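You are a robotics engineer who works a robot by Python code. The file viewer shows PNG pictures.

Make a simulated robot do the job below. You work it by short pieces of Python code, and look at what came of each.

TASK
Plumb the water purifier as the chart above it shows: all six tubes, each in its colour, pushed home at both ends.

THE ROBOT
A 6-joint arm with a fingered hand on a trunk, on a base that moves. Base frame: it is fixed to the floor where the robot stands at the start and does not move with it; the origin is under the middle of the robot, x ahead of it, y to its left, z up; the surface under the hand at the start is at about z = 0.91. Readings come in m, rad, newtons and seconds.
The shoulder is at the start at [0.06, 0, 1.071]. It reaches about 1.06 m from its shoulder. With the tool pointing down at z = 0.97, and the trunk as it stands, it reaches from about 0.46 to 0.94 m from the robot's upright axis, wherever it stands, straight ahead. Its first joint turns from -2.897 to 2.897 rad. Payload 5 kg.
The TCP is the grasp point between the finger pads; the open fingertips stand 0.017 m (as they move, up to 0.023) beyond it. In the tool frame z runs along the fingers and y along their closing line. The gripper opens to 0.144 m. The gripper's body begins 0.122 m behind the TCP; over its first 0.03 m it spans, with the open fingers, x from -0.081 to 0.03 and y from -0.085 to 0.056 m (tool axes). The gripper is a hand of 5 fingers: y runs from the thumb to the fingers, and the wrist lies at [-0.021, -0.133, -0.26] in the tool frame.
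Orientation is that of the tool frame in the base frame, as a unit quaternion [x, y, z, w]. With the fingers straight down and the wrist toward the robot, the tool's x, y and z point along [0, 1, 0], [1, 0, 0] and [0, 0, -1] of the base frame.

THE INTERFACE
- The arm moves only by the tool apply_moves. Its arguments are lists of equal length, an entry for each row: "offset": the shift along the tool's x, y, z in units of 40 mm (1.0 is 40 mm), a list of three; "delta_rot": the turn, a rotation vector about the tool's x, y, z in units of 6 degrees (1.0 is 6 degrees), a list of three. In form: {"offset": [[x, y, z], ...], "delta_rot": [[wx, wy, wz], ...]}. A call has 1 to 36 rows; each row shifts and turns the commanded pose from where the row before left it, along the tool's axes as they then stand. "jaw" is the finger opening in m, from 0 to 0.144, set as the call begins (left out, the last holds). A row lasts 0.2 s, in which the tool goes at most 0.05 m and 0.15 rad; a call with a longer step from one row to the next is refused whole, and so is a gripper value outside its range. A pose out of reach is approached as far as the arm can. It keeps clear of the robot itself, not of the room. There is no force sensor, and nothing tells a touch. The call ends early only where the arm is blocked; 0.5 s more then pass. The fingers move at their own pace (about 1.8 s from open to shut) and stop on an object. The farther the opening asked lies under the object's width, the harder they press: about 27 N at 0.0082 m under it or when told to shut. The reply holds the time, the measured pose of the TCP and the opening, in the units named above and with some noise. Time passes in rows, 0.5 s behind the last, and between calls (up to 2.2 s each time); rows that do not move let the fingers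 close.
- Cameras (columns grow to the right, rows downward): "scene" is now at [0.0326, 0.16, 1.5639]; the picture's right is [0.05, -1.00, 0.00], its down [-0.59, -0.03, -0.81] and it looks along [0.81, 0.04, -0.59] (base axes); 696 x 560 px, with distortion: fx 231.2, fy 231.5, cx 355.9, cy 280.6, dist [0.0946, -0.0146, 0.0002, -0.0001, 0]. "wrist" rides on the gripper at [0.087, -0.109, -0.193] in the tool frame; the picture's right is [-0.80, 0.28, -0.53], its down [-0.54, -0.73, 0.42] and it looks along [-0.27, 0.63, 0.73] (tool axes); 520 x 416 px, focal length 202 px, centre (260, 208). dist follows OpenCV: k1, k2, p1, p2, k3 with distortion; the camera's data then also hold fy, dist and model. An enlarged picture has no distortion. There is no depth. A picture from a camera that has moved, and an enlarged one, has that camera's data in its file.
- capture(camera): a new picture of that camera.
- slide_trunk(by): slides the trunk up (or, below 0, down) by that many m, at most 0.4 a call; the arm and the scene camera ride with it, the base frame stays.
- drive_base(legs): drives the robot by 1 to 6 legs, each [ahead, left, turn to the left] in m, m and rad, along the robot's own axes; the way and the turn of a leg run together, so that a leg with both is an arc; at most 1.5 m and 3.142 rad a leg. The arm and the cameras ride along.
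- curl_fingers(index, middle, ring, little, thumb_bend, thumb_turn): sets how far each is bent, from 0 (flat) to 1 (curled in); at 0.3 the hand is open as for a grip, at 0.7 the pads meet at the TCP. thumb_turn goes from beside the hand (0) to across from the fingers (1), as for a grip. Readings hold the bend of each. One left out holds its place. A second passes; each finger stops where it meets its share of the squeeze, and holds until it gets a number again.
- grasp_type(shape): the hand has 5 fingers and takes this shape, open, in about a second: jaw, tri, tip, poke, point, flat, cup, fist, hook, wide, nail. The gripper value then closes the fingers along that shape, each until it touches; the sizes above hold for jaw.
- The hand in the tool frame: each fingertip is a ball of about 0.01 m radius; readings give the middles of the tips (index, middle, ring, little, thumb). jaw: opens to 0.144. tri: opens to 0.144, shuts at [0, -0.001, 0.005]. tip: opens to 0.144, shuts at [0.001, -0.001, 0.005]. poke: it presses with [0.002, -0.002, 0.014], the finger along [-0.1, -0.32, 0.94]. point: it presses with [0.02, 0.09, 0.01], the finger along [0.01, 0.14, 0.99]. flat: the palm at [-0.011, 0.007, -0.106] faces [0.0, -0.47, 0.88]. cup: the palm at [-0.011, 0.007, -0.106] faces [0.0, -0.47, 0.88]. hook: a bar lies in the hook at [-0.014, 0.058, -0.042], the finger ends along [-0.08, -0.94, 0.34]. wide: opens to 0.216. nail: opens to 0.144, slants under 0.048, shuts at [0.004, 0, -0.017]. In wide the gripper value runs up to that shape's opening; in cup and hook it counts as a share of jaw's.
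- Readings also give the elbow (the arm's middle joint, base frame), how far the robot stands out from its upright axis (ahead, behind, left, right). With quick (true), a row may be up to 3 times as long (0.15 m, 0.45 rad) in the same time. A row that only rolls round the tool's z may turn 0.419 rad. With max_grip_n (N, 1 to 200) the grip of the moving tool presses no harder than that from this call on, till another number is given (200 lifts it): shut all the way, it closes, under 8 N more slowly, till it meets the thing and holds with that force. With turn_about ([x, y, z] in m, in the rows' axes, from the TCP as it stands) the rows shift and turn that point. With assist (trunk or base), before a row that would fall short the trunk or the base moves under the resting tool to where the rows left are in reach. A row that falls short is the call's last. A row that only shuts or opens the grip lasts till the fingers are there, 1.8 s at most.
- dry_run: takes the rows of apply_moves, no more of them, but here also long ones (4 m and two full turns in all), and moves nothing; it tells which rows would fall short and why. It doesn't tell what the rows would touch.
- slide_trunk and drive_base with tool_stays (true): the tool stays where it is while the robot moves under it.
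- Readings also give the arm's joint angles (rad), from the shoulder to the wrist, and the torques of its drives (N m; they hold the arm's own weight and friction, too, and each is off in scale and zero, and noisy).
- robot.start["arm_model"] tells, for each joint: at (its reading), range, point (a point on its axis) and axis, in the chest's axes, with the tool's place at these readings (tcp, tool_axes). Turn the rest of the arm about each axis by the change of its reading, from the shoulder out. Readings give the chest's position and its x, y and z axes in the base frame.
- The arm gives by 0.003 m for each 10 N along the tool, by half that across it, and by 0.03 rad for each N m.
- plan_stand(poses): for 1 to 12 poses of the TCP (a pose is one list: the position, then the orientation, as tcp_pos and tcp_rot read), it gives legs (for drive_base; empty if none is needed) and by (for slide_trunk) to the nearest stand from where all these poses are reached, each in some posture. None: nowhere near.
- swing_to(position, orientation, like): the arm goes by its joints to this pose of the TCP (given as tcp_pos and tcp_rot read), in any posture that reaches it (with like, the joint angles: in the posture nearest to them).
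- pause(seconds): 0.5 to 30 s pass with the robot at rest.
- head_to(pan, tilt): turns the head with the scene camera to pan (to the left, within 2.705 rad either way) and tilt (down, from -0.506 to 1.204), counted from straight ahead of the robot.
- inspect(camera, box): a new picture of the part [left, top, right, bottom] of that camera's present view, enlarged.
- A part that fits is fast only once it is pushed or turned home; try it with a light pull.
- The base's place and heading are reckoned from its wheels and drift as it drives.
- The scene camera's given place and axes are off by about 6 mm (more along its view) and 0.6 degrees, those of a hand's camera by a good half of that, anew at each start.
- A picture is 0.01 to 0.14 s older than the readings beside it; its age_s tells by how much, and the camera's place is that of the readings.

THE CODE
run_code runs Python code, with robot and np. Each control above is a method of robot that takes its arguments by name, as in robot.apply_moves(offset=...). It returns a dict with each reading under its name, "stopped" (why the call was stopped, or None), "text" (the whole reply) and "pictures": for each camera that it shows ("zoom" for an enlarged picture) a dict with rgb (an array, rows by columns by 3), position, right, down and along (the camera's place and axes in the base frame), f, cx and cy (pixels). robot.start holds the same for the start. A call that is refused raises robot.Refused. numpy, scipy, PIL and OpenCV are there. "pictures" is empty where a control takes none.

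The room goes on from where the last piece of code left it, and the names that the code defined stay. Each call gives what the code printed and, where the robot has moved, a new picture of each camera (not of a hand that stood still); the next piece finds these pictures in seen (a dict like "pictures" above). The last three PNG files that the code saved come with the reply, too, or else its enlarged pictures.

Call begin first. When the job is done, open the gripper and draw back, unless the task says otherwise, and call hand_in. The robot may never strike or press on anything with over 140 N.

Request:
begin()

```text
The code runs in /workdir/runs/start0.
time_s: 0.0
tcp_pos: [0.4835, -0.196, 1.2764]
tcp_rot: [0.707, 0.707, 0.0, 0.0]
opening: 0.1437
shape: jaw
bend: [0.3, 0.3, 0.3, 0.3, 0.3, 0.97]
fingertips: [[0.0087, 0.0813, 0.0054], [-0.0166, 0.0815, 0.0062], [-0.0395, 0.0828, 0.0005], [-0.0609, 0.0798, -0.0264], [0.0, -0.083, 0.0029]]
joint angles: [0.642, -0.208, 0.0, 1.597, -0.031, 1.464, -1.096]
joint torques: [0.08, -19.71, 0.72, -20.01, 2.07, -0.91, 0.15]
elbow: [0.0328, 0.0218, 1.4248]
trunk travel left (down, up): [-0.48, 0.11]
robot x, y, heading: [-0.0007, -0.0014, 0.002]
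stands out: [0.591, 0.319, 0.319, 0.319]
chest position: [0.0002, 0.0008, 1.0711]
chest axes: [[1.0, 0.0, -0.0003], [0.0, 1.0, 0.0], [0.0003, 0.0, 1.0]]
head pan, tilt: [0.045, 0.63]
at 0 s; pictures: scene, wrist
```

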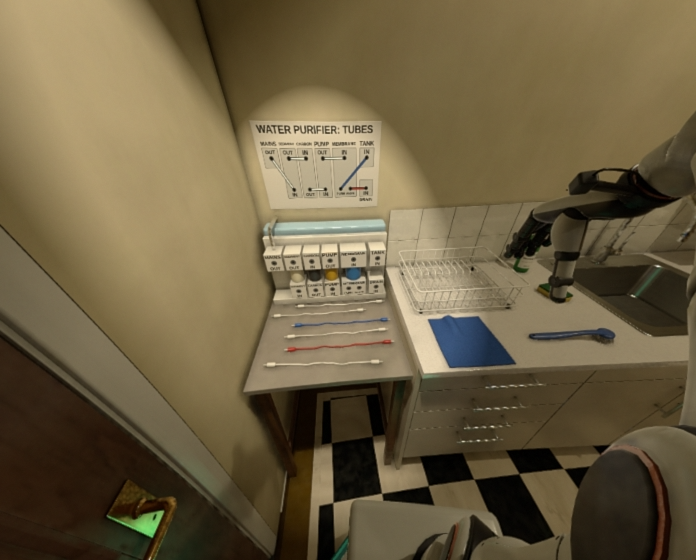

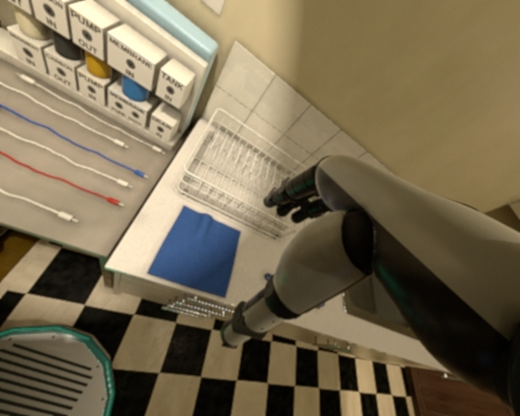

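```python
import numpy as np
from PIL import Image
print(robot.start.keys())
print(robot.start["arm_model"])
for k,v in robot.start["pictures"].items():
    print(k,{a:(b if a!='rgb' else b.shape) for a,b in v.items()})
r=robot.inspect(camera="scene",box=[245,110,395,215]); Image.fromarray(r['pictures']['zoom']['rgb']).save('a.png')
print({a:(b if a!='rgb' else b.shape) for a,b in r['pictures']['zoom'].items()})
r=robot.inspect(camera="scene",box=[255,210,395,310]); Image.fromarray(r['pictures']['zoom']['rgb']).save('b.png')
r=robot.inspect(camera="scene",box=[240,270,420,400]); Image.fromarray(r['pictures']['zoom']['rgb']).save('c.png')
```

```text
dict_keys(['stopped', 'text', 'time_s', 'tcp_pos', 'tcp_rot', 'opening', 'shape', 'bend', 'fingertips', 'joint angles', 'joint torques', 'elbow', 'trunk travel left (down, up)', 'robot x, y, heading', 'stands out', 'chest position', 'chest axes', 'head pan, tilt', 'pictures', 'arm_model'])
{'at': [0.64246, -0.20839, 0.0, 1.5975, -0.03072, 1.46468, -1.09659], 'range': [[-2.86234, 2.86234], [-1.46608, 2.05949], [0.0, 0.0], [0.03491, 2.56563], [-2.86234, 2.86234], [-2.86234, 2.86234], [-3.00197, 3.00197]], 'point': [[0.0597, 0.0, -0.1714], [0.0596, 0.0, 0.0003], [0.042, 0.0132, 0.1041], [0.0316, 0.0209, 0.3544], [0.1293, -0.0522, 0.4167], [0.3489, -0.2166, 0.4672], [0.3911, -0.2166, 0.4113]], 'axis': [[0.0003, 0.0, -1.0], [0.5991, 0.8006, 0.0002], [0.0, 0.0, 0.0], [0.5991, 0.8006, 0.0002], [0.7874, -0.5893, 0.181], [0.9163, 0.3953, 0.0645], [0.6021, -0.0001, -0.7984]], 'slides': [False, False, False, False, False, False, False], 'tcp': [0.4824, -0.1953, 0.207], 'tool_axes': [[0.0, 1.0, -0.0001], [1.0, 0.0, 0.0003], [0.0003, -0.0001, -1.0]]}
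scene {'position': array([0.0326, 0.16  , 1.5639]), 'right': array([ 0.0458, -0.999 ,  0.    ]), 'down': array([-0.5888, -0.027 , -0.8078]), 'along': array([ 0.807 ,  0.037 , -0.5894]), 'f': 231.2, 'cx': 355.9, 'cy': 280.6, 'fy': 231.5, 'dist': array([ 0.0946, -0.0146,  0.0002, -0.0001,  0.    ]), 'model': 'radial', 'age_s': 0.047, 'rgb': (560, 696, 3)}
wrist {'position': array([ 0.3741, -0.1083,  1.4704]), 'right': array([ 0.2846, -0.7962,  0.5339]), 'down': array([-0.7262, -0.5427, -0.422 ]), 'along': array([ 0.6257, -0.2676, -0.7326]), 'f': 201.5, 'cx': 260.0, 'cy': 208.0, 'age_s': 0.016, 'rgb': (416, 520, 3)}
{'position': array([0.0326, 0.16  , 1.5639]), 'right': array([ 0.0458, -0.999 ,  0.    ]), 'down': array([-0.5888, -0.027 , -0.8078]), 'along': array([ 0.807 ,  0.037 , -0.5894]), 'f': 1096.4, 'cx': 512.2, 'cy': 818.8, 'age_s': 0.047, 'rgb': (562, 696, 3)}
at 0 s; pictures: a.png, b.png, c.png
```

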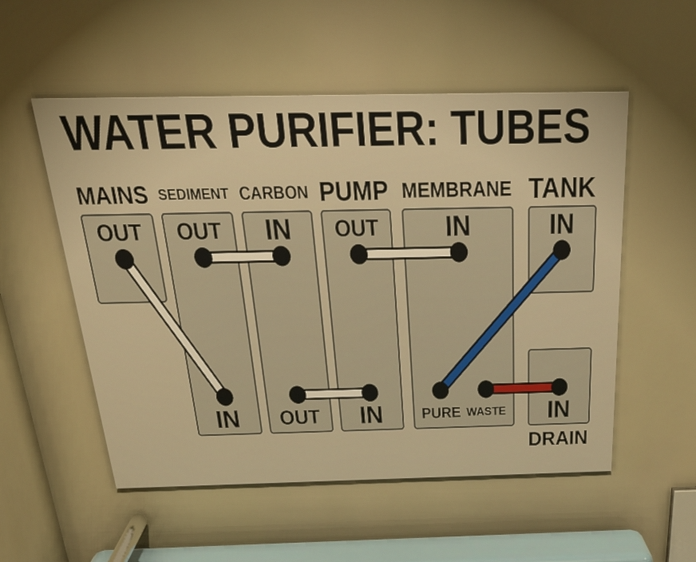

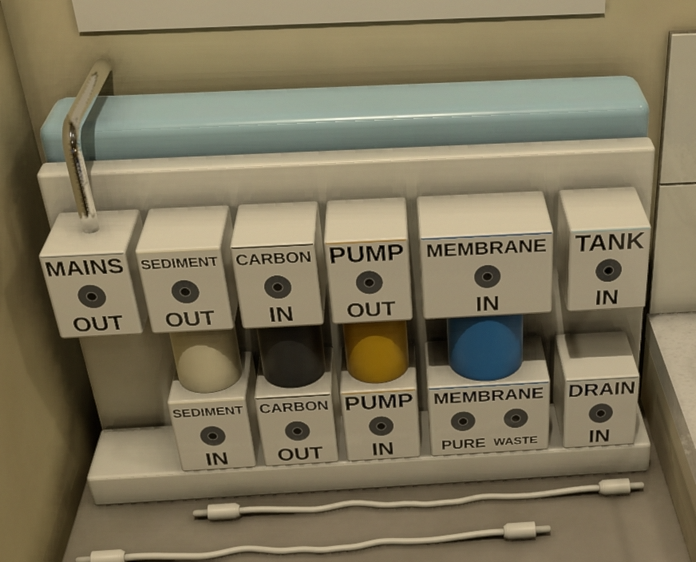

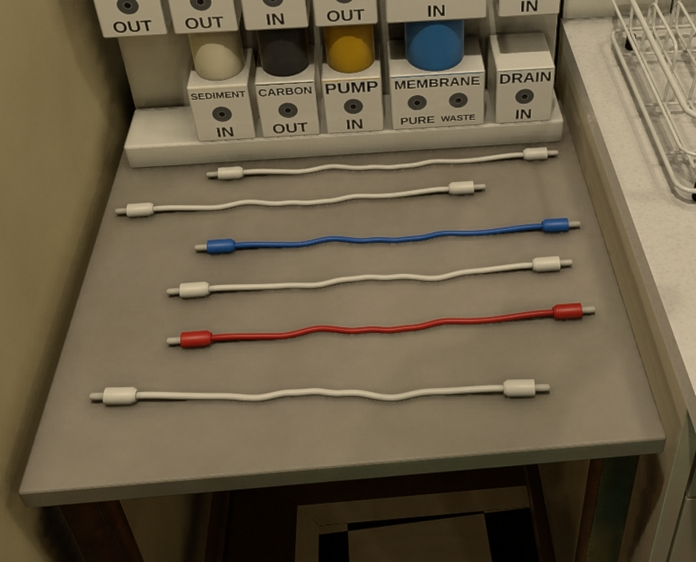

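```python
import cv2
from scipy.spatial.transform import Rotation as Rot
np.set_printoptions(precision=4,suppress=True,linewidth=150)
def ray(p,u,v):
    if 'dist' in p:
        K=np.array([[p['f'],0,p['cx']],[0,p['fy'],p['cy']],[0,0,1]])
        q=cv2.undistortPointsIter(np.array([[[u,v]]],float),K,np.array(p['dist']),None,None,(cv2.TERM_CRITERIA_COUNT|cv2.TERM_CRITERIA_EPS,50,1e-9))[0,0]
    else:
        q=np.array([(u-p['cx'])/p['f'],(v-p['cy'])/p['f']])
    d=q[0]*p['right']+q[1]*p['down']+p['along']
    return np.array(p['position']),d/np.linalg.norm(d)
def hit(p,u,v,ax,val):
    o,d=ray(p,u,v); return o+d*(val-o[ax])/d[ax]
def proj(p,X):
    X=np.array(X,float)-p['position']
    x,y,z=X@p['right'],X@p['down'],X@p['along']
    x=x/z;y=y/z
    if 'dist' in p:
        k1,k2,p1,p2,k3=p['dist']; r2=x*x+y*y; g=1+k1*r2+k2*r2**2+k3*r2**3
        x,y=x*g+2*p1*x*y+p2*(r2+2*x*x), y*g+p1*(r2+2*y*y)+2*p2*x*y
        return np.stack([p['f']*x+p['cx'],p['fy']*y+p['cy']],-1)
    return np.stack([p['f']*x+p['cx'],p['f']*y+p['cy']],-1)
def tri(obs):
    A=np.zeros((3,3));b=np.zeros(3);rs=[]
    for p,u,v in obs:
        o,d=ray(p,u,v);M=np.eye(3)-np.outer(d,d);A+=M;b+=M@o;rs.append((o,M))
    X=np.linalg.solve(A,b)
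    return X,[np.linalg.norm(M@(X-o)) for o,M in rs]
def save(p,n): Image.fromarray(p['rgb']).save(n)
def zoom(cam,box,n=None):
    p=robot.inspect(camera=cam,box=[int(round(b)) for b in box])['pictures']['zoom']
    if n: save(p,n)
    return p
S0=robot.start['pictures']['scene'];W0=robot.start['pictures']['wrist']
Z0b=zoom('scene',[255,210,395,310]);Z0c=zoom('scene',[240,270,420,400])
W0z=zoom('wrist',[0,0,220,176],'a.png')
r=robot.head_to(pan=0.9,tilt=1.0); save(robot.capture(camera='scene')['pictures']['scene'],'b.png')
r=robot.head_to(pan=0.0,tilt=1.2); save(robot.capture(camera='scene')['pictures']['scene'],'c.png')
print(r['text'])
```

```text
time_s: 3.2
tcp_pos: [0.4835, -0.196, 1.2764]
tcp_rot: [0.707, 0.707, 0.0, 0.0]
opening: 0.1437
shape: jaw
bend: [0.3, 0.3, 0.3, 0.3, 0.3, 0.97]
fingertips: [[0.0087, 0.0813, 0.0054], [-0.0166, 0.0815, 0.0062], [-0.0395, 0.0828, 0.0005], [-0.0609, 0.0798, -0.0264], [0.0, -0.083, 0.0029]]
joint angles: [0.642, -0.208, 0.0, 1.597, -0.031, 1.464, -1.096]
joint torques: [-0.09, -19.72, 0.51, -20.18, 2.09, -0.92, 0.16]
elbow: [0.0328, 0.0218, 1.4248]
trunk travel left (down, up): [-0.48, 0.11]
robot x, y, heading: [-0.0007, -0.0014, 0.002]
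stands out: [0.591, 0.319, 0.319, 0.319]
chest position: [0.0002, 0.0008, 1.0711]
chest axes: [[1.0, 0.0, -0.0003], [0.0, 1.0, 0.0], [0.0003, 0.0, 1.0]]
head pan, tilt: [0.0, 1.201]
at 3 s; pictures: scene, wrist, a.png, b.png, c.png
```

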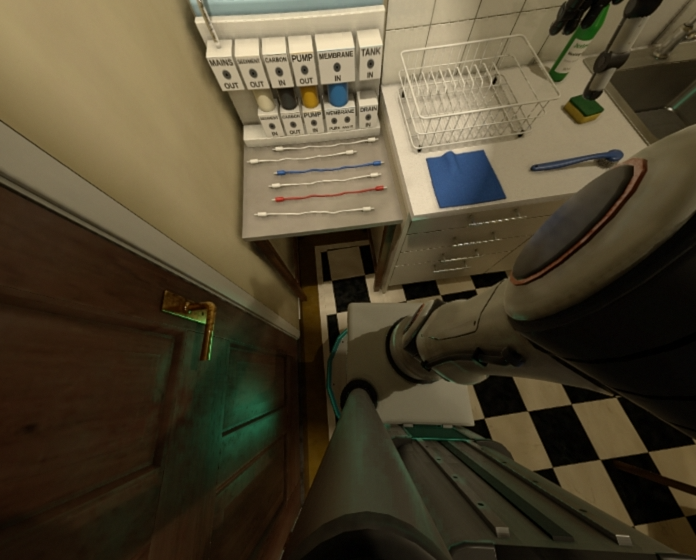

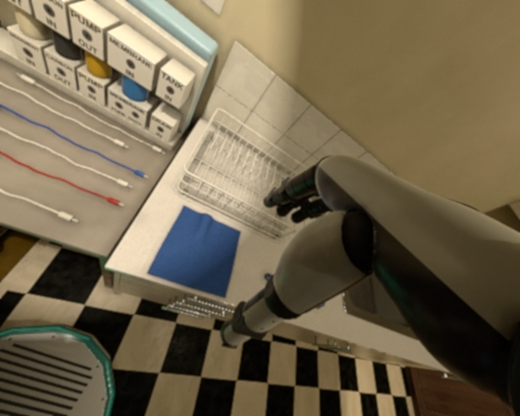

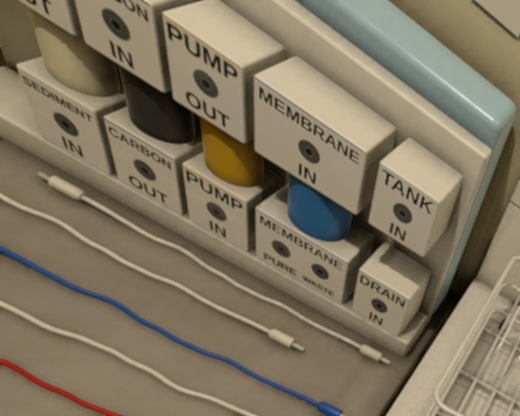

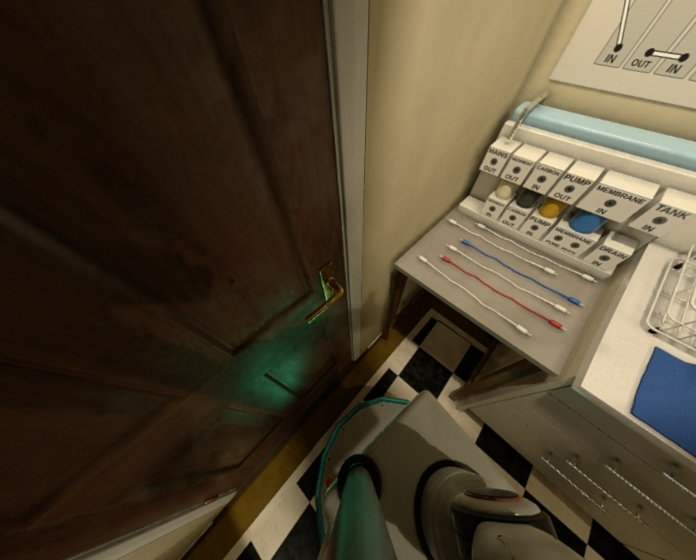

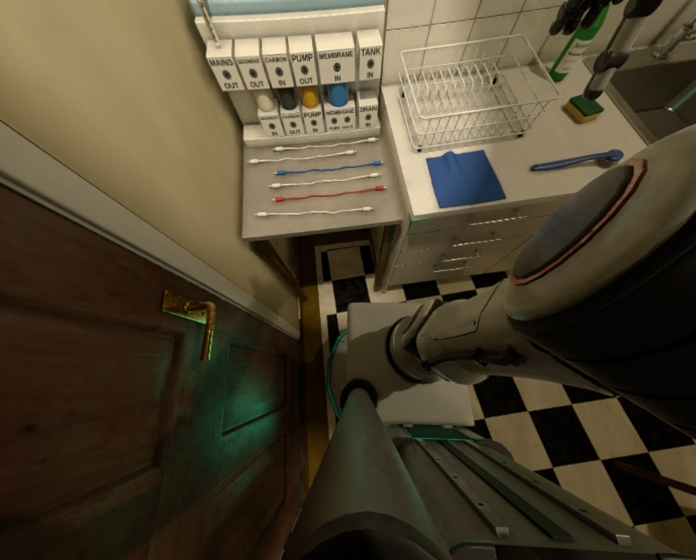

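```python
pts={'pumpout':((369,282),(206,82)),'membin':((487,276),(308,151)),'tank':((608,271),(402,213)),'carbin':((277,286),(116,22)),
'sedin':((212,435),(66,124)),'carbout':((297,431),(143,170)),'pumpin':((381,426),(217,211)),'pure':((462,421),(281,248)),'waste':((515,418),(319,271)),'drain':((600,413),(379,305)),
't1L':((222,512),(65,187)),'t1R':((614,486),(371,353)),'t2R':((519,530),(282,338))}
for k,(a,b) in pts.items():
    print(k,*tri([(Z0b,*a),(W0z,*b)]))
```

```text
pumpout [0.8446 0.3051 1.0761] [np.float64(0.005875098952350722), np.float64(0.005875098952350556)]
membin [0.8567 0.2094 1.076 ] [np.float64(0.004824417966821987), np.float64(0.004824417966821657)]
tank [0.8729 0.11   1.0737] [np.float64(0.00474271245957771), np.float64(0.004742712459577526)]
carbin [0.8342 0.3784 1.077 ] [np.float64(0.006143571833015776), np.float64(0.006143571833015853)]
sedin [0.8217 0.4504 0.9295] [np.float64(0.0057810398072382085), np.float64(0.005781039807238119)]
carbout [0.8292 0.3766 0.9304] [np.float64(0.005465141686214786), np.float64(0.005465141686214959)]
pumpin [0.8437 0.3047 0.9275] [np.float64(0.005813049586677558), np.float64(0.005813049586677646)]
pure [0.8545 0.2333 0.9268] [np.float64(0.005459657407935666), np.float64(0.005459657407935507)]
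waste [0.8586 0.186  0.928 ] [np.float64(0.0049898259190762455), np.float64(0.004989825919076304)]
drain [0.8719 0.1099 0.9261] [np.float64(0.004983904103815031), np.float64(0.004983904103814898)]
t1L [0.7945 0.4447 0.8649] [np.float64(0.006748139007341407), np.float64(0.006748139007341473)]
t1R [0.8477 0.0943 0.8598] [np.float64(0.004346910474437926), np.float64(0.0043469104744378135)]
t2R [0.7857 0.1797 0.8599] [np.float64(0.004744947338011982), np.float64(0.0047449473380120665)]
at 3 s; pictures: none, as the robot has not moved
```

```python
for n,(u,v) in {'FL':(20,495),'FR':(665,439),'BLish':(122,165),'BRish':(571,140)}.items(): print(n,hit(Z0c,u,v,2,0.855))
S1=robot.capture(camera='scene')['pictures']['scene']
for n,(u,v) in {'wallfloor1':(299,335),'wallfloor2':(297,245),'wall3':(300,430),'cabinet floor L':(384,292),'cab floor R':(505,272),'leg':(303,300)}.items(): print(n,hit(S1,u,v,2,0.0))
for n,(u,v) in {'counterFL':(411,220),'counterFR':(580,190)}.items(): print(n,hit(S1,u,v,2,0.91))
r=robot.head_to(pan=-0.6,tilt=0.4)
for sh in ['tip','nail']:
    r=robot.grasp_type(shape=sh); print(r['text'])
    r=robot.apply_moves(offset=[[0,0,0]],delta_rot=[[0,0,0]],jaw=0.03); print(r['opening'],r['bend'],r['fingertips'])
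    p=robot.capture(camera='scene')['pictures']['scene']
    c=proj(p,np.array(r['tcp_pos'])+[-0.03,0,0.1])
    zoom('scene',[c[0]-80,c[1]-80,c[0]+80,c[1]+80],sh+'.png')
```

```text
FL [0.409  0.5218 0.855 ]
FR [ 0.4828 -0.0066  0.855 ]
BLish [0.8046 0.5718 0.855 ]
BRish [0.8735 0.0477 0.855 ]
wallfloor1 [0.2145 0.5198 0.    ]
wallfloor2 [0.8708 0.593  0.    ]
wall3 [-0.2877  0.4618  0.    ]
cabinet floor L [ 0.5026 -0.0386  0.    ]
cab floor R [ 0.6501 -0.875   0.    ]
leg [0.4462 0.5148 0.    ]
counterFL [ 0.4364 -0.0158  0.91  ]
counterFR [ 0.5313 -0.5305  0.91  ]
time_s: 5.6
tcp_pos: [0.4834, -0.196, 1.2765]
tcp_rot: [0.708, 0.706, 0.0, 0.0]
opening: 0.1399
shape: tip
bend: [0.32, 0.9, 0.92, 0.93, 0.31, 0.97]
fingertips: [[0.0, 0.0763, 0.005], [-0.0131, -0.005, -0.0603], [-0.0359, -0.0099, -0.0719], [-0.0523, -0.0112, -0.0822], [0.0, -0.083, 0.0029]]
joint angles: [0.642, -0.209, 0.0, 1.599, -0.031, 1.463, -1.094]
joint torques: [-0.32, -18.71, 0.58, -19.59, 2.05, -0.91, 0.12]
elbow: [0.0328, 0.0218, 1.4248]
trunk travel left (down, up): [-0.48, 0.11]
robot x, y, heading: [-0.0007, -0.0014, 0.002]
stands out: [0.573, 0.319, 0.319, 0.319]
chest position: [0.0001, 0.0008, 1.0711]
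chest axes: [[1.0, 0.0, -0.0003], [0.0, 1.0, 0.0], [0.0003, 0.0, 1.0]]
head pan, tilt: [-0.6, 0.398]
0.0285 [0.64, 0.93, 0.95, 0.97, 0.63, 1.0] [[0.001, 0.0212, 0.0046], [-0.0116, -0.0058, -0.069], [-0.0366, -0.0094, -0.0793], [-0.0511, -0.012, -0.0883], [0.0001, -0.0234, 0.0045]]
time_s: 9.0
tcp_pos: [0.4837, -0.1961, 1.2761]
tcp_rot: [0.707, 0.707, 0.0, 0.0]
opening: 0.1333
shape: nail
bend: [0.32, 0.93, 0.95, 0.96, 0.34, 0.98]
fingertips: [[0.0, 0.0756, 0.0049], [-0.0125, -0.0051, -0.0663], [-0.0354, -0.0099, -0.0775], [-0.0511, -0.0119, -0.088], [0.0, -0.0815, 0.0037]]
joint angles: [0.642, -0.208, 0.0, 1.597, -0.031, 1.464, -1.096]
joint torques: [0.01, -19.76, 0.63, -19.91, 1.96, -0.82, 0.15]
elbow: [0.0328, 0.0218, 1.4248]
trunk travel left (down, up): [-0.48, 0.11]
robot x, y, heading: [-0.0007, -0.0014, 0.002]
stands out: [0.573, 0.319, 0.319, 0.319]
chest position: [0.0001, 0.0008, 1.0711]
chest axes: [[1.0, 0.0, -0.0003], [0.0, 1.0, 0.0], [0.0003, 0.0, 1.0]]
head pan, tilt: [-0.6, 0.398]
0.0354 [0.71, 0.93, 0.95, 0.96, 0.48, 1.0] [[0.0028, 0.026, -0.0153], [-0.0125, -0.0051, -0.0663], [-0.0354, -0.0099, -0.0775], [-0.0511, -0.0119, -0.088], [0.002, -0.0291, -0.0166]]
at 11 s; pictures: scene, wrist, tip.png, nail.png
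```

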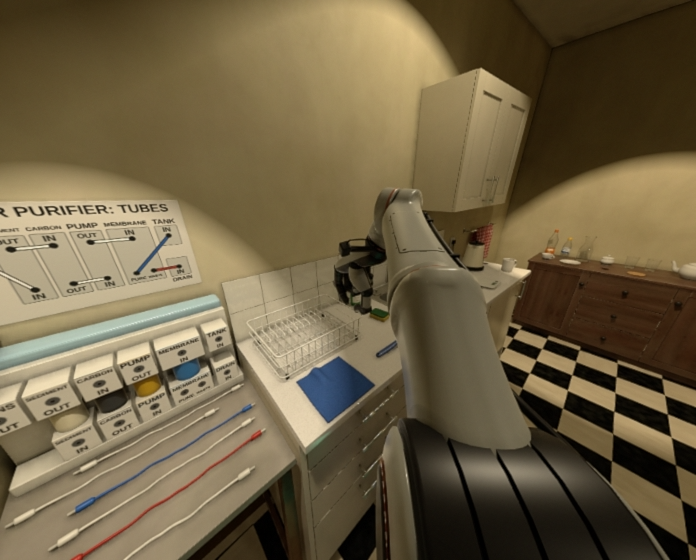

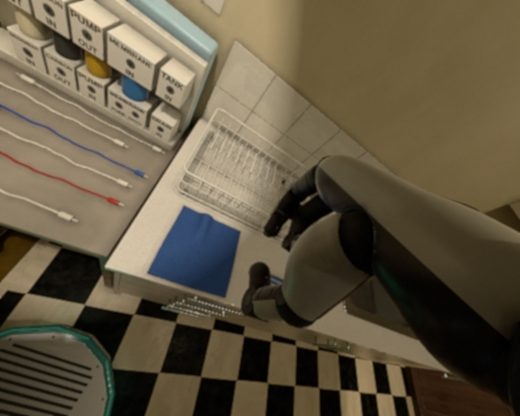

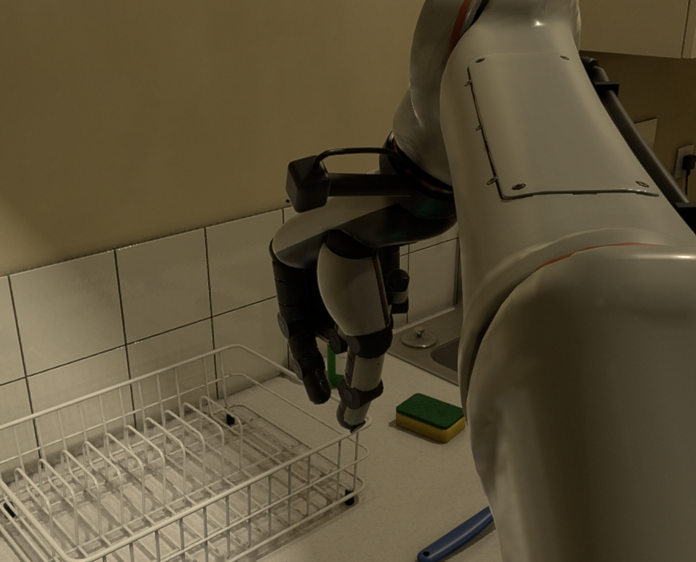

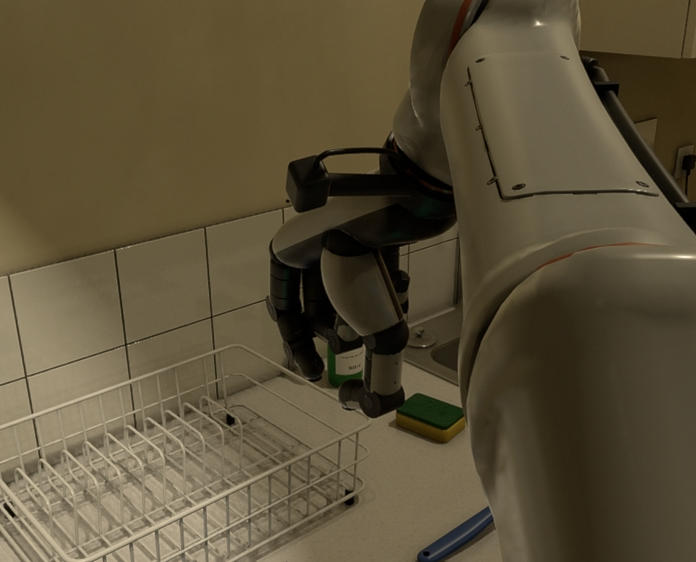

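```python
from scipy.optimize import least_squares
AM=robot.start['arm_model']
Q0=np.array(AM['at']);JP=np.array(AM['point']);JA=np.array(AM['axis']);JR=np.array(AM['range'])
T0=np.eye(4);T0[:3,:3]=Rot.from_matrix(np.array(AM['tool_axes']).T).as_matrix();T0[:3,3]=AM['tcp']
IDX=[0,1,3,4,5,6]
def rv(v): return Rot.from_rotvec(v).as_matrix()
def rodr(a,t):
    K=np.array([[0,-a[2],a[1]],[a[2],0,-a[0]],[-a[1],a[0],0]]);return np.eye(3)+np.sin(t)*K+(1-np.cos(t))*K@K
def fk(q):
    T=np.eye(4);P=[]
    for i in range(7):
        P.append(T[:3,:3]@JP[i]+T[:3,3])
        if i==2: continue
        a=JA[i]/np.linalg.norm(JA[i]);R=rodr(a,q[i]-Q0[i]);M=np.eye(4);M[:3,:3]=R;M[:3,3]=JP[i]-R@JP[i];T=T@M
    return T@T0,np.array(P)
def Rz(a): return rv([0,0,a])
def ik(pos,R,chest,head,q0):
    Rc=Rz(head);p=Rc.T@(np.array(pos)-chest);Rr=Rc.T@R
    def f(x):
        q=np.zeros(7);q[IDX]=x;T,_=fk(q)
        return np.r_[T[:3,3]-p,0.3*Rot.from_matrix(T[:3,:3]@Rr.T).as_rotvec()]
    x0=np.clip(np.array(q0)[IDX],JR[IDX,0]+1e-3,JR[IDX,1]-1e-3)
    s=least_squares(f,x0,bounds=(JR[IDX,0],JR[IDX,1]),max_nfev=60)
    q=np.zeros(7);q[IDX]=s.x
    return q,np.linalg.norm(s.fun),fk(q)[1]@Rc.T+chest
ST={}
def upd(r):
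    ST['r']=r;ST['p']=np.array(r['tcp_pos']);ST['R']=Rot.from_quat(r['tcp_rot']).as_matrix();ST['q']=np.array(r['joint angles'])
    ST['chest']=np.array(r['chest position']);ST['head']=r['robot x, y, heading'][2]
    if r.get('stopped'): print('STOPPED',r['stopped'])
    return r
def rows(p0,R0,p1,R1,step=0.03,rstep=0.1):
    w=Rot.from_matrix(R0.T@R1).as_rotvec();d=np.array(p1)-p0
    n=int(max(1,np.ceil(np.linalg.norm(d)/step),np.ceil(np.linalg.norm(w)/rstep)))
    off=[];dr=[]
    for i in range(n):
        Ri=R0@rv(w*i/n);off.append((Ri.T@d/n/0.04).tolist());dr.append((w/n/np.radians(6)).tolist())
    return off,dr
def run_rows(off,dr,**kw):
    for i in range(0,len(off),36):
        r=upd(robot.apply_moves(offset=off[i:i+36],delta_rot=dr[i:i+36],**kw))
        if r['stopped']: break
    return r
def goto(p,R=None,step=0.03,rstep=0.1,**kw):
    R=ST['R'] if R is None else R
    off,dr=rows(ST['p'],ST['R'],p,R,step,rstep)
    return run_rows(off,dr,**kw)
def dry(p,R):
    off,dr=rows(ST['p'],ST['R'],p,R,0.1,0.3)
    return robot.dry_run(offset=off,delta_rot=dr)['text']
def still(n=1,**kw): return upd(robot.apply_moves(offset=[[0,0,0]]*n,delta_rot=[[0,0,0]]*n,**kw))
def cap(c): return robot.capture(camera=c)['pictures'][c]
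def st(): 
    r=ST['r'];print('p',ST['p'],'quat',r['tcp_rot'],'open',r['opening'],'q',ST['q'],'chest',ST['chest'],'hd',ST['head'])
upd(robot.grasp_type(shape='tip'))
still(jaw=0.012)
Rd=np.array([[0,1,0],[1,0,0],[0,0,-1.]]).T
print(dry([0.5,0.12,1.27],Rd))
r=goto([0.5,0.12,1.27],Rd);st();print(r['fingertips'],r['bend'])
T,P=fk(ST['q']);print(T[:3,3]+ST['chest'])
upd(robot.head_to(pan=0.0,tilt=0.5))
p=cap('scene');c=proj(p,ST['p']+[-0.03,0,0.1]);zoom('scene',[c[0]-90,c[1]-90,c[0]+90,c[1]+90],'a.png')
```

```text
every row is in reach
fingertips at the last pose, as now bent (base frame): [[0.514, 0.122, 1.266], [0.493, 0.109, 1.339], [0.489, 0.086, 1.351], [0.487, 0.069, 1.36], [0.481, 0.121, 1.267]]
p [0.4989 0.1202 1.2704] quat [0.707, 0.707, 0.0, 0.0] open 0.009 q [-0.312 -0.326  0.     1.716 -0.583  1.344 -0.038] chest [0.0002 0.0012 1.0703] hd 0.002
[[0.0008, 0.0156, 0.0065], [-0.0126, -0.006, -0.0672], [-0.0352, -0.0098, -0.0788], [-0.0511, -0.0119, -0.088], [0.0006, -0.0172, 0.0048]] [0.66, 0.93, 0.95, 0.96, 0.67, 1.0]
[0.4977 0.121  1.2703]
at 20 s; pictures: scene, wrist, a.png
```

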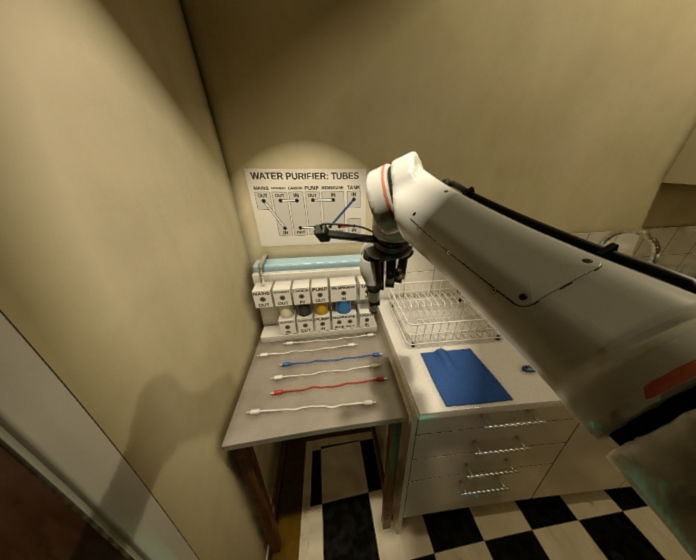

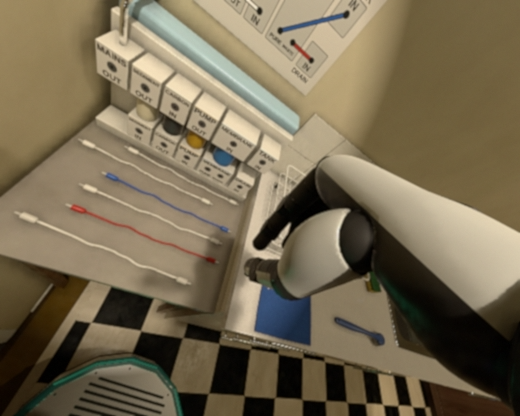

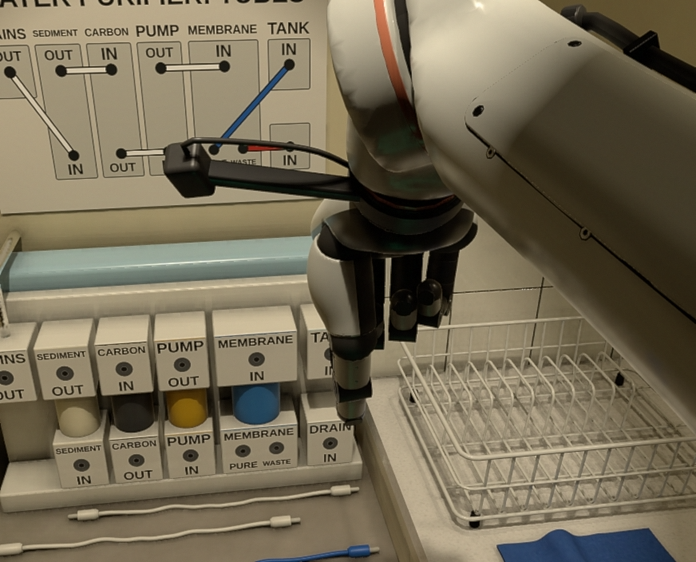

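```python
def handview(n,w=70,off=(0,0,-0.09)):
    p=cap('scene');c=proj(p,ST['p']+ST['R']@np.array(off));return zoom('scene',[c[0]-w,c[1]-w,c[0]+w,c[1]+w],n)
def grid(z,plane,val=0.0,n='g.png',rng=((-0.1,0.1),(-0.22,0.04))):
    im=z['rgb'].copy();im=np.clip((im/255.)**0.6*255,0,255).astype(np.uint8).copy()
    for a in np.arange(rng[0][0],rng[0][1]+1e-6,0.02):
        for b in np.arange(rng[1][0],rng[1][1]+1e-6,0.02):
            t=[a,val,b] if plane=='xz' else [val,a,b]
            u=proj(z,ST['p']+ST['R']@np.array(t));col=(255,0,0) if abs(a)<1e-6 or abs(b)<1e-6 else (0,255,0)
            cv2.circle(im,tuple(int(round(x)) for x in u),2,col,-1)
    Image.fromarray(im).save(n)
print(dry([0.55,0.14,1.47],Rd))
goto([0.55,0.14,1.47],Rd);st()
upd(robot.head_to(pan=0.0,tilt=0.1))
z=handview('a.png');grid(z,'xz',0,'a.png')
R2=Rz(np.pi/2)@Rd
print(dry([0.55,0.14,1.47],R2))
goto([0.55,0.14,1.47],R2);st()
z=handview('b.png');grid(z,'yz',0,'b.png')
```

```text
every row is in reach
fingertips at the last pose, as now bent (base frame): [[0.565, 0.141, 1.465], [0.544, 0.128, 1.538], [0.54, 0.105, 1.55], [0.538, 0.088, 1.559], [0.533, 0.14, 1.466]]
p [0.5511 0.1406 1.4693] quat [0.707, 0.707, 0.001, 0.001] open 0.009 q [-0.321  0.237  0.     0.52  -0.965  2.19  -0.548] chest [0.0007 0.0014 1.0702] hd 0.002
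would fall short: row 3, 4, 5, 6 (row 3: the arm is stretched; short by 0.002 m and 0.14 rad; the last pose is in reach with the trunk moved by 0.1 m; with assist the robot looks for a place from which the rows are in reach)
fingertips at the last pose, as now bent (base frame): [[0.548, 0.154, 1.465], [0.561, 0.133, 1.538], [0.584, 0.129, 1.55], [0.601, 0.127, 1.559], [0.549, 0.122, 1.466]]
p [0.5484 0.1396 1.4654] quat [0.405, 0.914, 0.004, 0.004] open 0.009 q [-0.082  0.494  0.     0.101 -0.632  2.573 -1.428] chest [ 0.0003 -0.0002  1.0701] hd 0.002
at 26 s; pictures: scene, wrist, a.png, b.png
```

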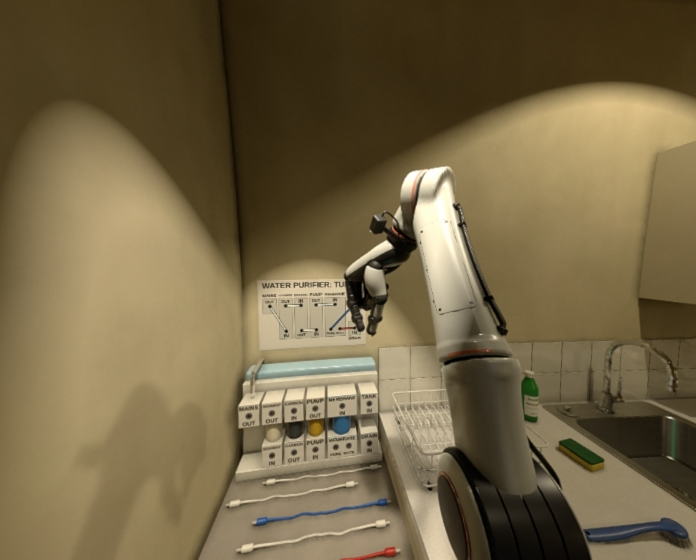

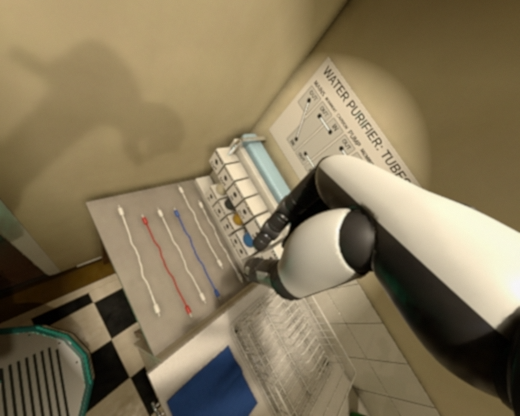

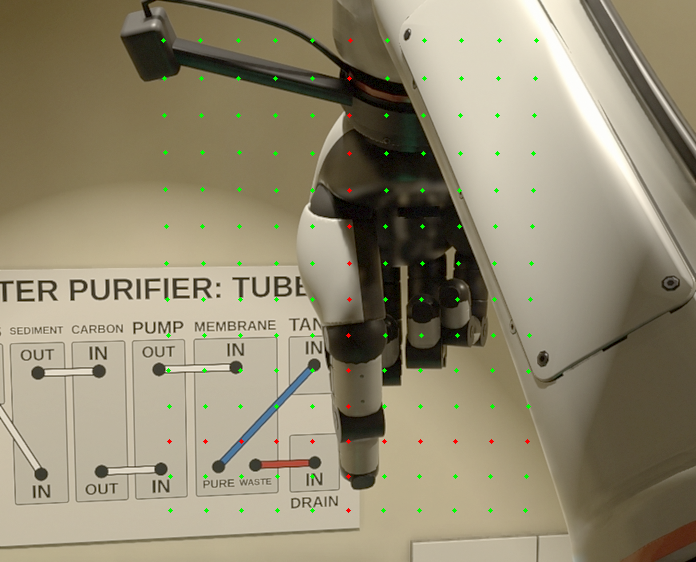

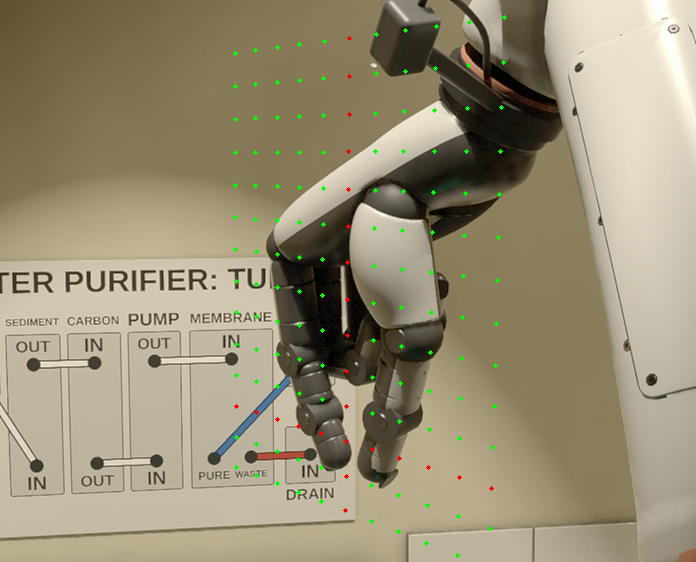

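```python
goto([0.5,0.12,1.27],Rd);st()
PSI=0.135
def grasp_R(yaw,tilt=35,roll=0,pitch=0):
    # plug axis a points along yaw (base frame); tool tilt>0: index side toward the nose; roll>0: wrist to the right of a
    t=np.radians(abs(tilt))
    if tilt>0: R=np.array([[np.cos(t),0,np.sin(t)],[0,-1,0],[np.sin(t),0,-np.cos(t)]]).T
    else: R=np.array([[-np.cos(t),0,-np.sin(t)],[0,1,0],[np.sin(t),0,-np.cos(t)]]).T
    return Rz(yaw)@rv([0,-np.radians(pitch),0])@rv([np.radians(roll),0,0])@R
print(grasp_R(0,35,40)@np.array([-0.021,-0.133,-0.26]),np.linalg.det(grasp_R(0,-35)))
rng=np.random.default_rng(0)
def iks(pos,R,chest,head,n=14):
    out=[]
    for i in range(n):
        q0=np.array([0,0.3,0,1.5,rng.uniform(-2.8,2.8),rng.uniform(-2.8,2.8),rng.uniform(-3,3)])
        q,e,P=ik(pos,R,chest,head,q0)
        if e<1e-3 and not any(np.abs(q-o[0]).max()<0.05 for o in out): out.append((q,P))
    return out
for ch in [np.array([0.07,0.10,1.12])]:
  for nm,pos,R in [('mains',[0.86,0.41,1.076],grasp_R(0,35,45)),('sedin',[0.86,0.34,0.928],grasp_R(0,35,40)),('drain',[0.86,0.0,0.928],grasp_R(0,35,20)),('tank',[0.86,0.0,1.076],grasp_R(0,35,20)),
    ('pickL',[0.6,0.38,0.87],grasp_R(np.pi/2)),('pickLback',[0.8,0.42,0.87],grasp_R(np.pi/2)),('pickR',[0.6,0.05,0.87],grasp_R(-np.pi/2)),('pickR2',[0.7,0.15,0.87],grasp_R(-np.pi/2)),('pickB',[0.6,0.25,0.87],grasp_R(np.pi)),('pickB2',[0.6,0.25,0.87],grasp_R(-0.75*np.pi)),('pickB3',[0.6,0.25,0.87],grasp_R(0.75*np.pi)),('pickF',[0.6,0.25,0.87],grasp_R(0))]:
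    print(nm)
    for q,P in iks(pos,R,ch,0): print('   ',q.round(2),'w',P[5].round(2))
```

```text
p [0.5467 0.138  1.4637] quat [0.409, 0.913, 0.003, 0.005] open 0.009 q [-0.084  0.536  0.     0.024 -0.696  2.649 -1.468] chest [ 0.0002 -0.0002  1.0701] hd 0.002
[-0.1663 -0.0273  0.2394] 1.0
mains
    [-0.44  0.55  0.    1.33 -0.47  0.96  2.28] w [0.69 0.36 1.31]
sedin
    [-0.36  0.66  0.    1.54 -0.56  0.63  2.46] w [0.69 0.31 1.17]
drain
    [ 0.08  0.58  0.    1.69 -0.9   0.53  2.28] w [0.69 0.06 1.16]
    [ 0.08  0.58  0.    1.69  2.51 -0.53 -0.59] w [0.69 0.06 1.16]
tank
    [ 0.08  0.39  0.    1.57  2.86 -0.82 -0.83] w [0.69 0.06 1.31]
    [ 0.08  0.39  0.    1.57 -0.71  0.82  1.88] w [0.69 0.06 1.31]
pickL
    [-0.32  0.37  0.    2.38  2.47  0.58 -2.18] w [0.47 0.21 1.07]
    [-0.32  0.37  0.    2.38 -0.38 -0.58  1.26] w [0.47 0.21 1.07]
pickLback
    [-0.28  0.73  0.    1.72  1.88  0.35 -1.46] w [0.67 0.25 1.07]
    [-0.28  0.73  0.    1.72 -1.08 -0.35  1.85] w [0.67 0.25 1.07]
pickR
    [-0.19  0.85  0.    1.49 -2.84 -1.97  1.18] w [0.73 0.22 1.07]
pickR2
    [-0.3   1.23  0.    0.77 -1.32  2.57  2.62] w [0.83 0.32 1.07]
    [-0.3   1.23  0.    0.77 -2.39 -2.57  1.55] w [0.83 0.32 1.07]
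pickB
    [-0.03  0.9   0.    1.38  0.11  1.78 -2.17] w [0.77 0.12 1.07]
    [-0.03  0.9   0.    1.38 -1.92 -1.78  2.08] w [0.77 0.12 1.07]
pickB2
    [-0.25  1.09  0.    1.02 -0.56  2.33 -2.8 ] w [0.81 0.27 1.07]
    [-0.25  1.09  0.    1.02 -1.98 -2.33  2.06] w [0.81 0.27 1.07]
pickB3
    [ 0.13  0.61  0.    1.93 -1.7  -1.17  1.92] w [0.62 0.04 1.07]
    [ 0.13  0.61  0.    1.93  0.81  1.17 -1.86] w [0.62 0.04 1.07]
pickF
    [-0.75  0.47  0.    2.2   2.34 -1.16  0.61] w [0.43 0.38 1.07]
at 26 s; pictures: scene, wrist
```

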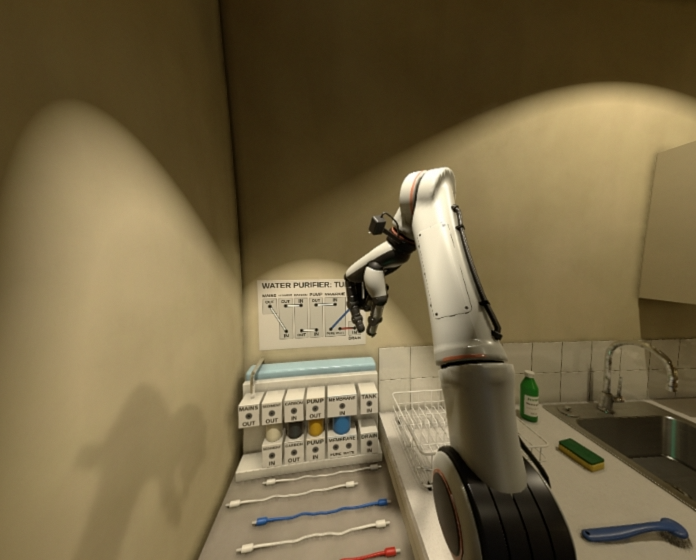

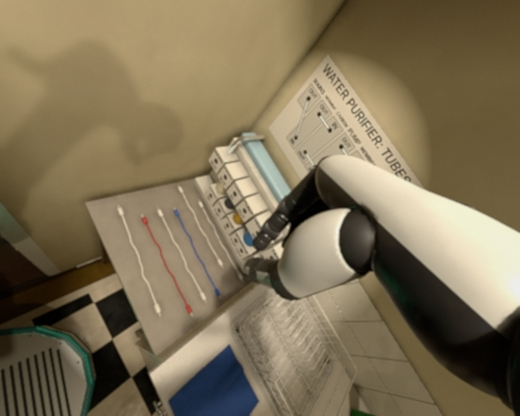

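```python
print(ST['r']['text'])
r=goto(ST['p']+[-0.03,0,-0.12]);print(r['text'])
r=goto([0.5,0.12,1.27],Rd);st()
```

```text
time_s: 26.5
tcp_pos: [0.5467, 0.138, 1.4637]
tcp_rot: [0.409, 0.913, 0.003, 0.005]
opening: 0.009
shape: tip
bend: [0.66, 0.93, 0.95, 0.96, 0.67, 1.0]
fingertips: [[0.0008, 0.0156, 0.0065], [-0.0126, -0.006, -0.0672], [-0.0352, -0.0098, -0.0788], [-0.0511, -0.0119, -0.088], [0.0006, -0.0172, 0.0048]]
joint angles: [-0.084, 0.536, 0.0, 0.024, -0.696, 2.649, -1.468]
joint torques: [-0.23, -31.87, 0.58, -9.64, 1.12, -0.3, 0.11]
elbow: [0.2717, 0.0176, 1.3537]
out of reach, approached as far as the arm can: row 1 (row 1: joint 3 at its end (1 is at the shoulder); short by 0.023 m and 0.087 rad)
joints allow a turn about the tool's z of: [0.0, 0.0]
trunk travel left (down, up): [-0.48, 0.11]
robot x, y, heading: [-0.0007, -0.0014, 0.002]
stands out: [0.629, 0.319, 0.319, 0.319]
chest position: [0.0002, -0.0002, 1.0701]
chest axes: [[1.0, 0.0, -0.0009], [0.0, 1.0, -0.0006], [0.0009, 0.0006, 1.0]]
head pan, tilt: [0.0, 0.098]
time_s: 26.7
tcp_pos: [0.5468, 0.138, 1.4635]
tcp_rot: [0.408, 0.913, 0.003, 0.005]
opening: 0.009
shape: tip
bend: [0.66, 0.93, 0.95, 0.96, 0.67, 1.0]
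fingertips: [[0.0008, 0.0156, 0.0065], [-0.0126, -0.006, -0.0672], [-0.0352, -0.0098, -0.0788], [-0.0511, -0.0119, -0.088], [0.0006, -0.0172, 0.0048]]
joint angles: [-0.084, 0.534, 0.0, 0.026, -0.696, 2.649, -1.468]
joint torques: [-0.03, -32.29, 0.65, -9.53, 1.14, -0.27, 0.11]
elbow: [0.2717, 0.0176, 1.3537]
out of reach, approached as far as the arm can: row 1 (row 1: joint 3 at its end (1 is at the shoulder); short by 0.023 m and 0.0 rad)
joints allow a turn about the tool's z of: [0.0, 0.0]
trunk travel left (down, up): [-0.48, 0.11]
robot x, y, heading: [-0.0007, -0.0014, 0.002]
stands out: [0.629, 0.319, 0.319, 0.319]
chest position: [0.0003, -0.0002, 1.0701]
chest axes: [[1.0, 0.0, -0.001], [0.0, 1.0, -0.0006], [0.001, 0.0006, 1.0]]
head pan, tilt: [0.0, 0.098]
p [0.5479 0.1397 1.4628] quat [0.408, 0.913, 0.001, 0.0] open 0.009 q [-0.084  0.51   0.     0.077 -0.668  2.613 -1.445] chest [ 0.0003 -0.0002  1.0701] hd 0.002
at 27 s; pictures: scene, wrist
```

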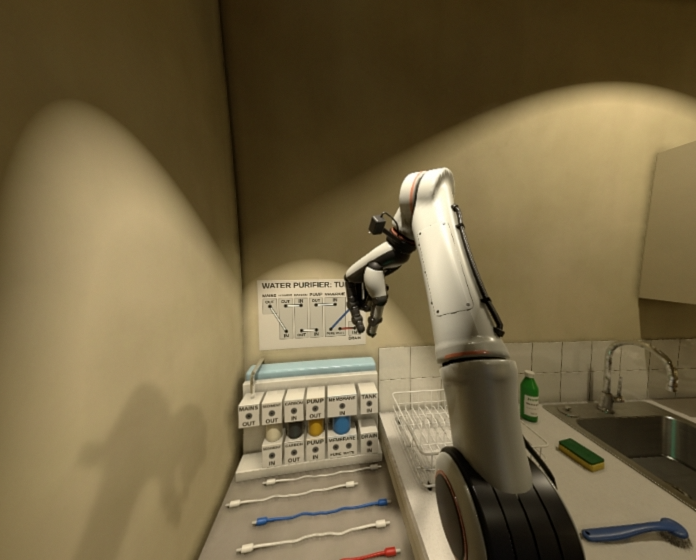

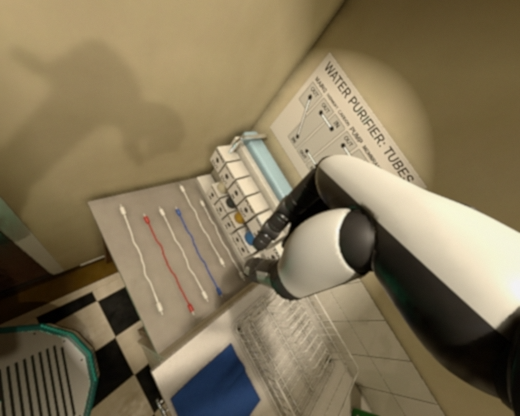

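```python
def swing(p,R,like=None):
    kw={} if like is None else {'like':[float(x) for x in like]}
    return upd(robot.swing_to(position=[float(x) for x in p],orientation=Rot.from_matrix(R).as_quat().tolist(),**kw))
r=swing([0.5,0.12,1.27],Rd,[-0.312,-0.326,0,1.716,-0.583,1.344,-0.038]);print(r['text'])
def run_rows(off,dr,**kw):
    for i in range(0,len(off),36):
        r=upd(robot.apply_moves(offset=off[i:i+36],delta_rot=dr[i:i+36],**kw))
        bad=[l for l in r['text'].split('\n') if 'reach' in l or 'block' in l or 'short' in l]
        if bad: print('!!',bad)
        if r['stopped'] or bad: ST['bad']=True;break
        ST['bad']=False
    return r
upd(robot.head_to(pan=0.3,tilt=1.1))
```

```text
time_s: 32.0
tcp_pos: [0.4998, 0.12, 1.2699]
tcp_rot: [0.706, 0.709, 0.001, 0.001]
opening: 0.009
shape: tip
bend: [0.66, 0.93, 0.95, 0.96, 0.67, 1.0]
fingertips: [[0.0008, 0.0156, 0.0065], [-0.0126, -0.006, -0.0672], [-0.0352, -0.0098, -0.0788], [-0.0511, -0.0119, -0.088], [0.0006, -0.0172, 0.0048]]
joint angles: [-0.307, -0.325, 0.0, 1.716, -0.578, 1.339, -0.045]
joint torques: [0.28, -16.23, 0.54, -20.83, -0.68, -1.76, 0.14]
elbow: [-0.0095, -0.0236, 1.4185]
trunk travel left (down, up): [-0.48, 0.11]
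robot x, y, heading: [-0.0007, -0.0014, 0.002]
stands out: [0.56, 0.319, 0.319, 0.319]
chest position: [-0.0, 0.0004, 1.0698]
chest axes: [[1.0, 0.0, -0.0003], [0.0, 1.0, -0.0006], [0.0003, 0.0006, 1.0]]
head pan, tilt: [0.0, 0.098]
at 34 s; pictures: scene, wrist
```

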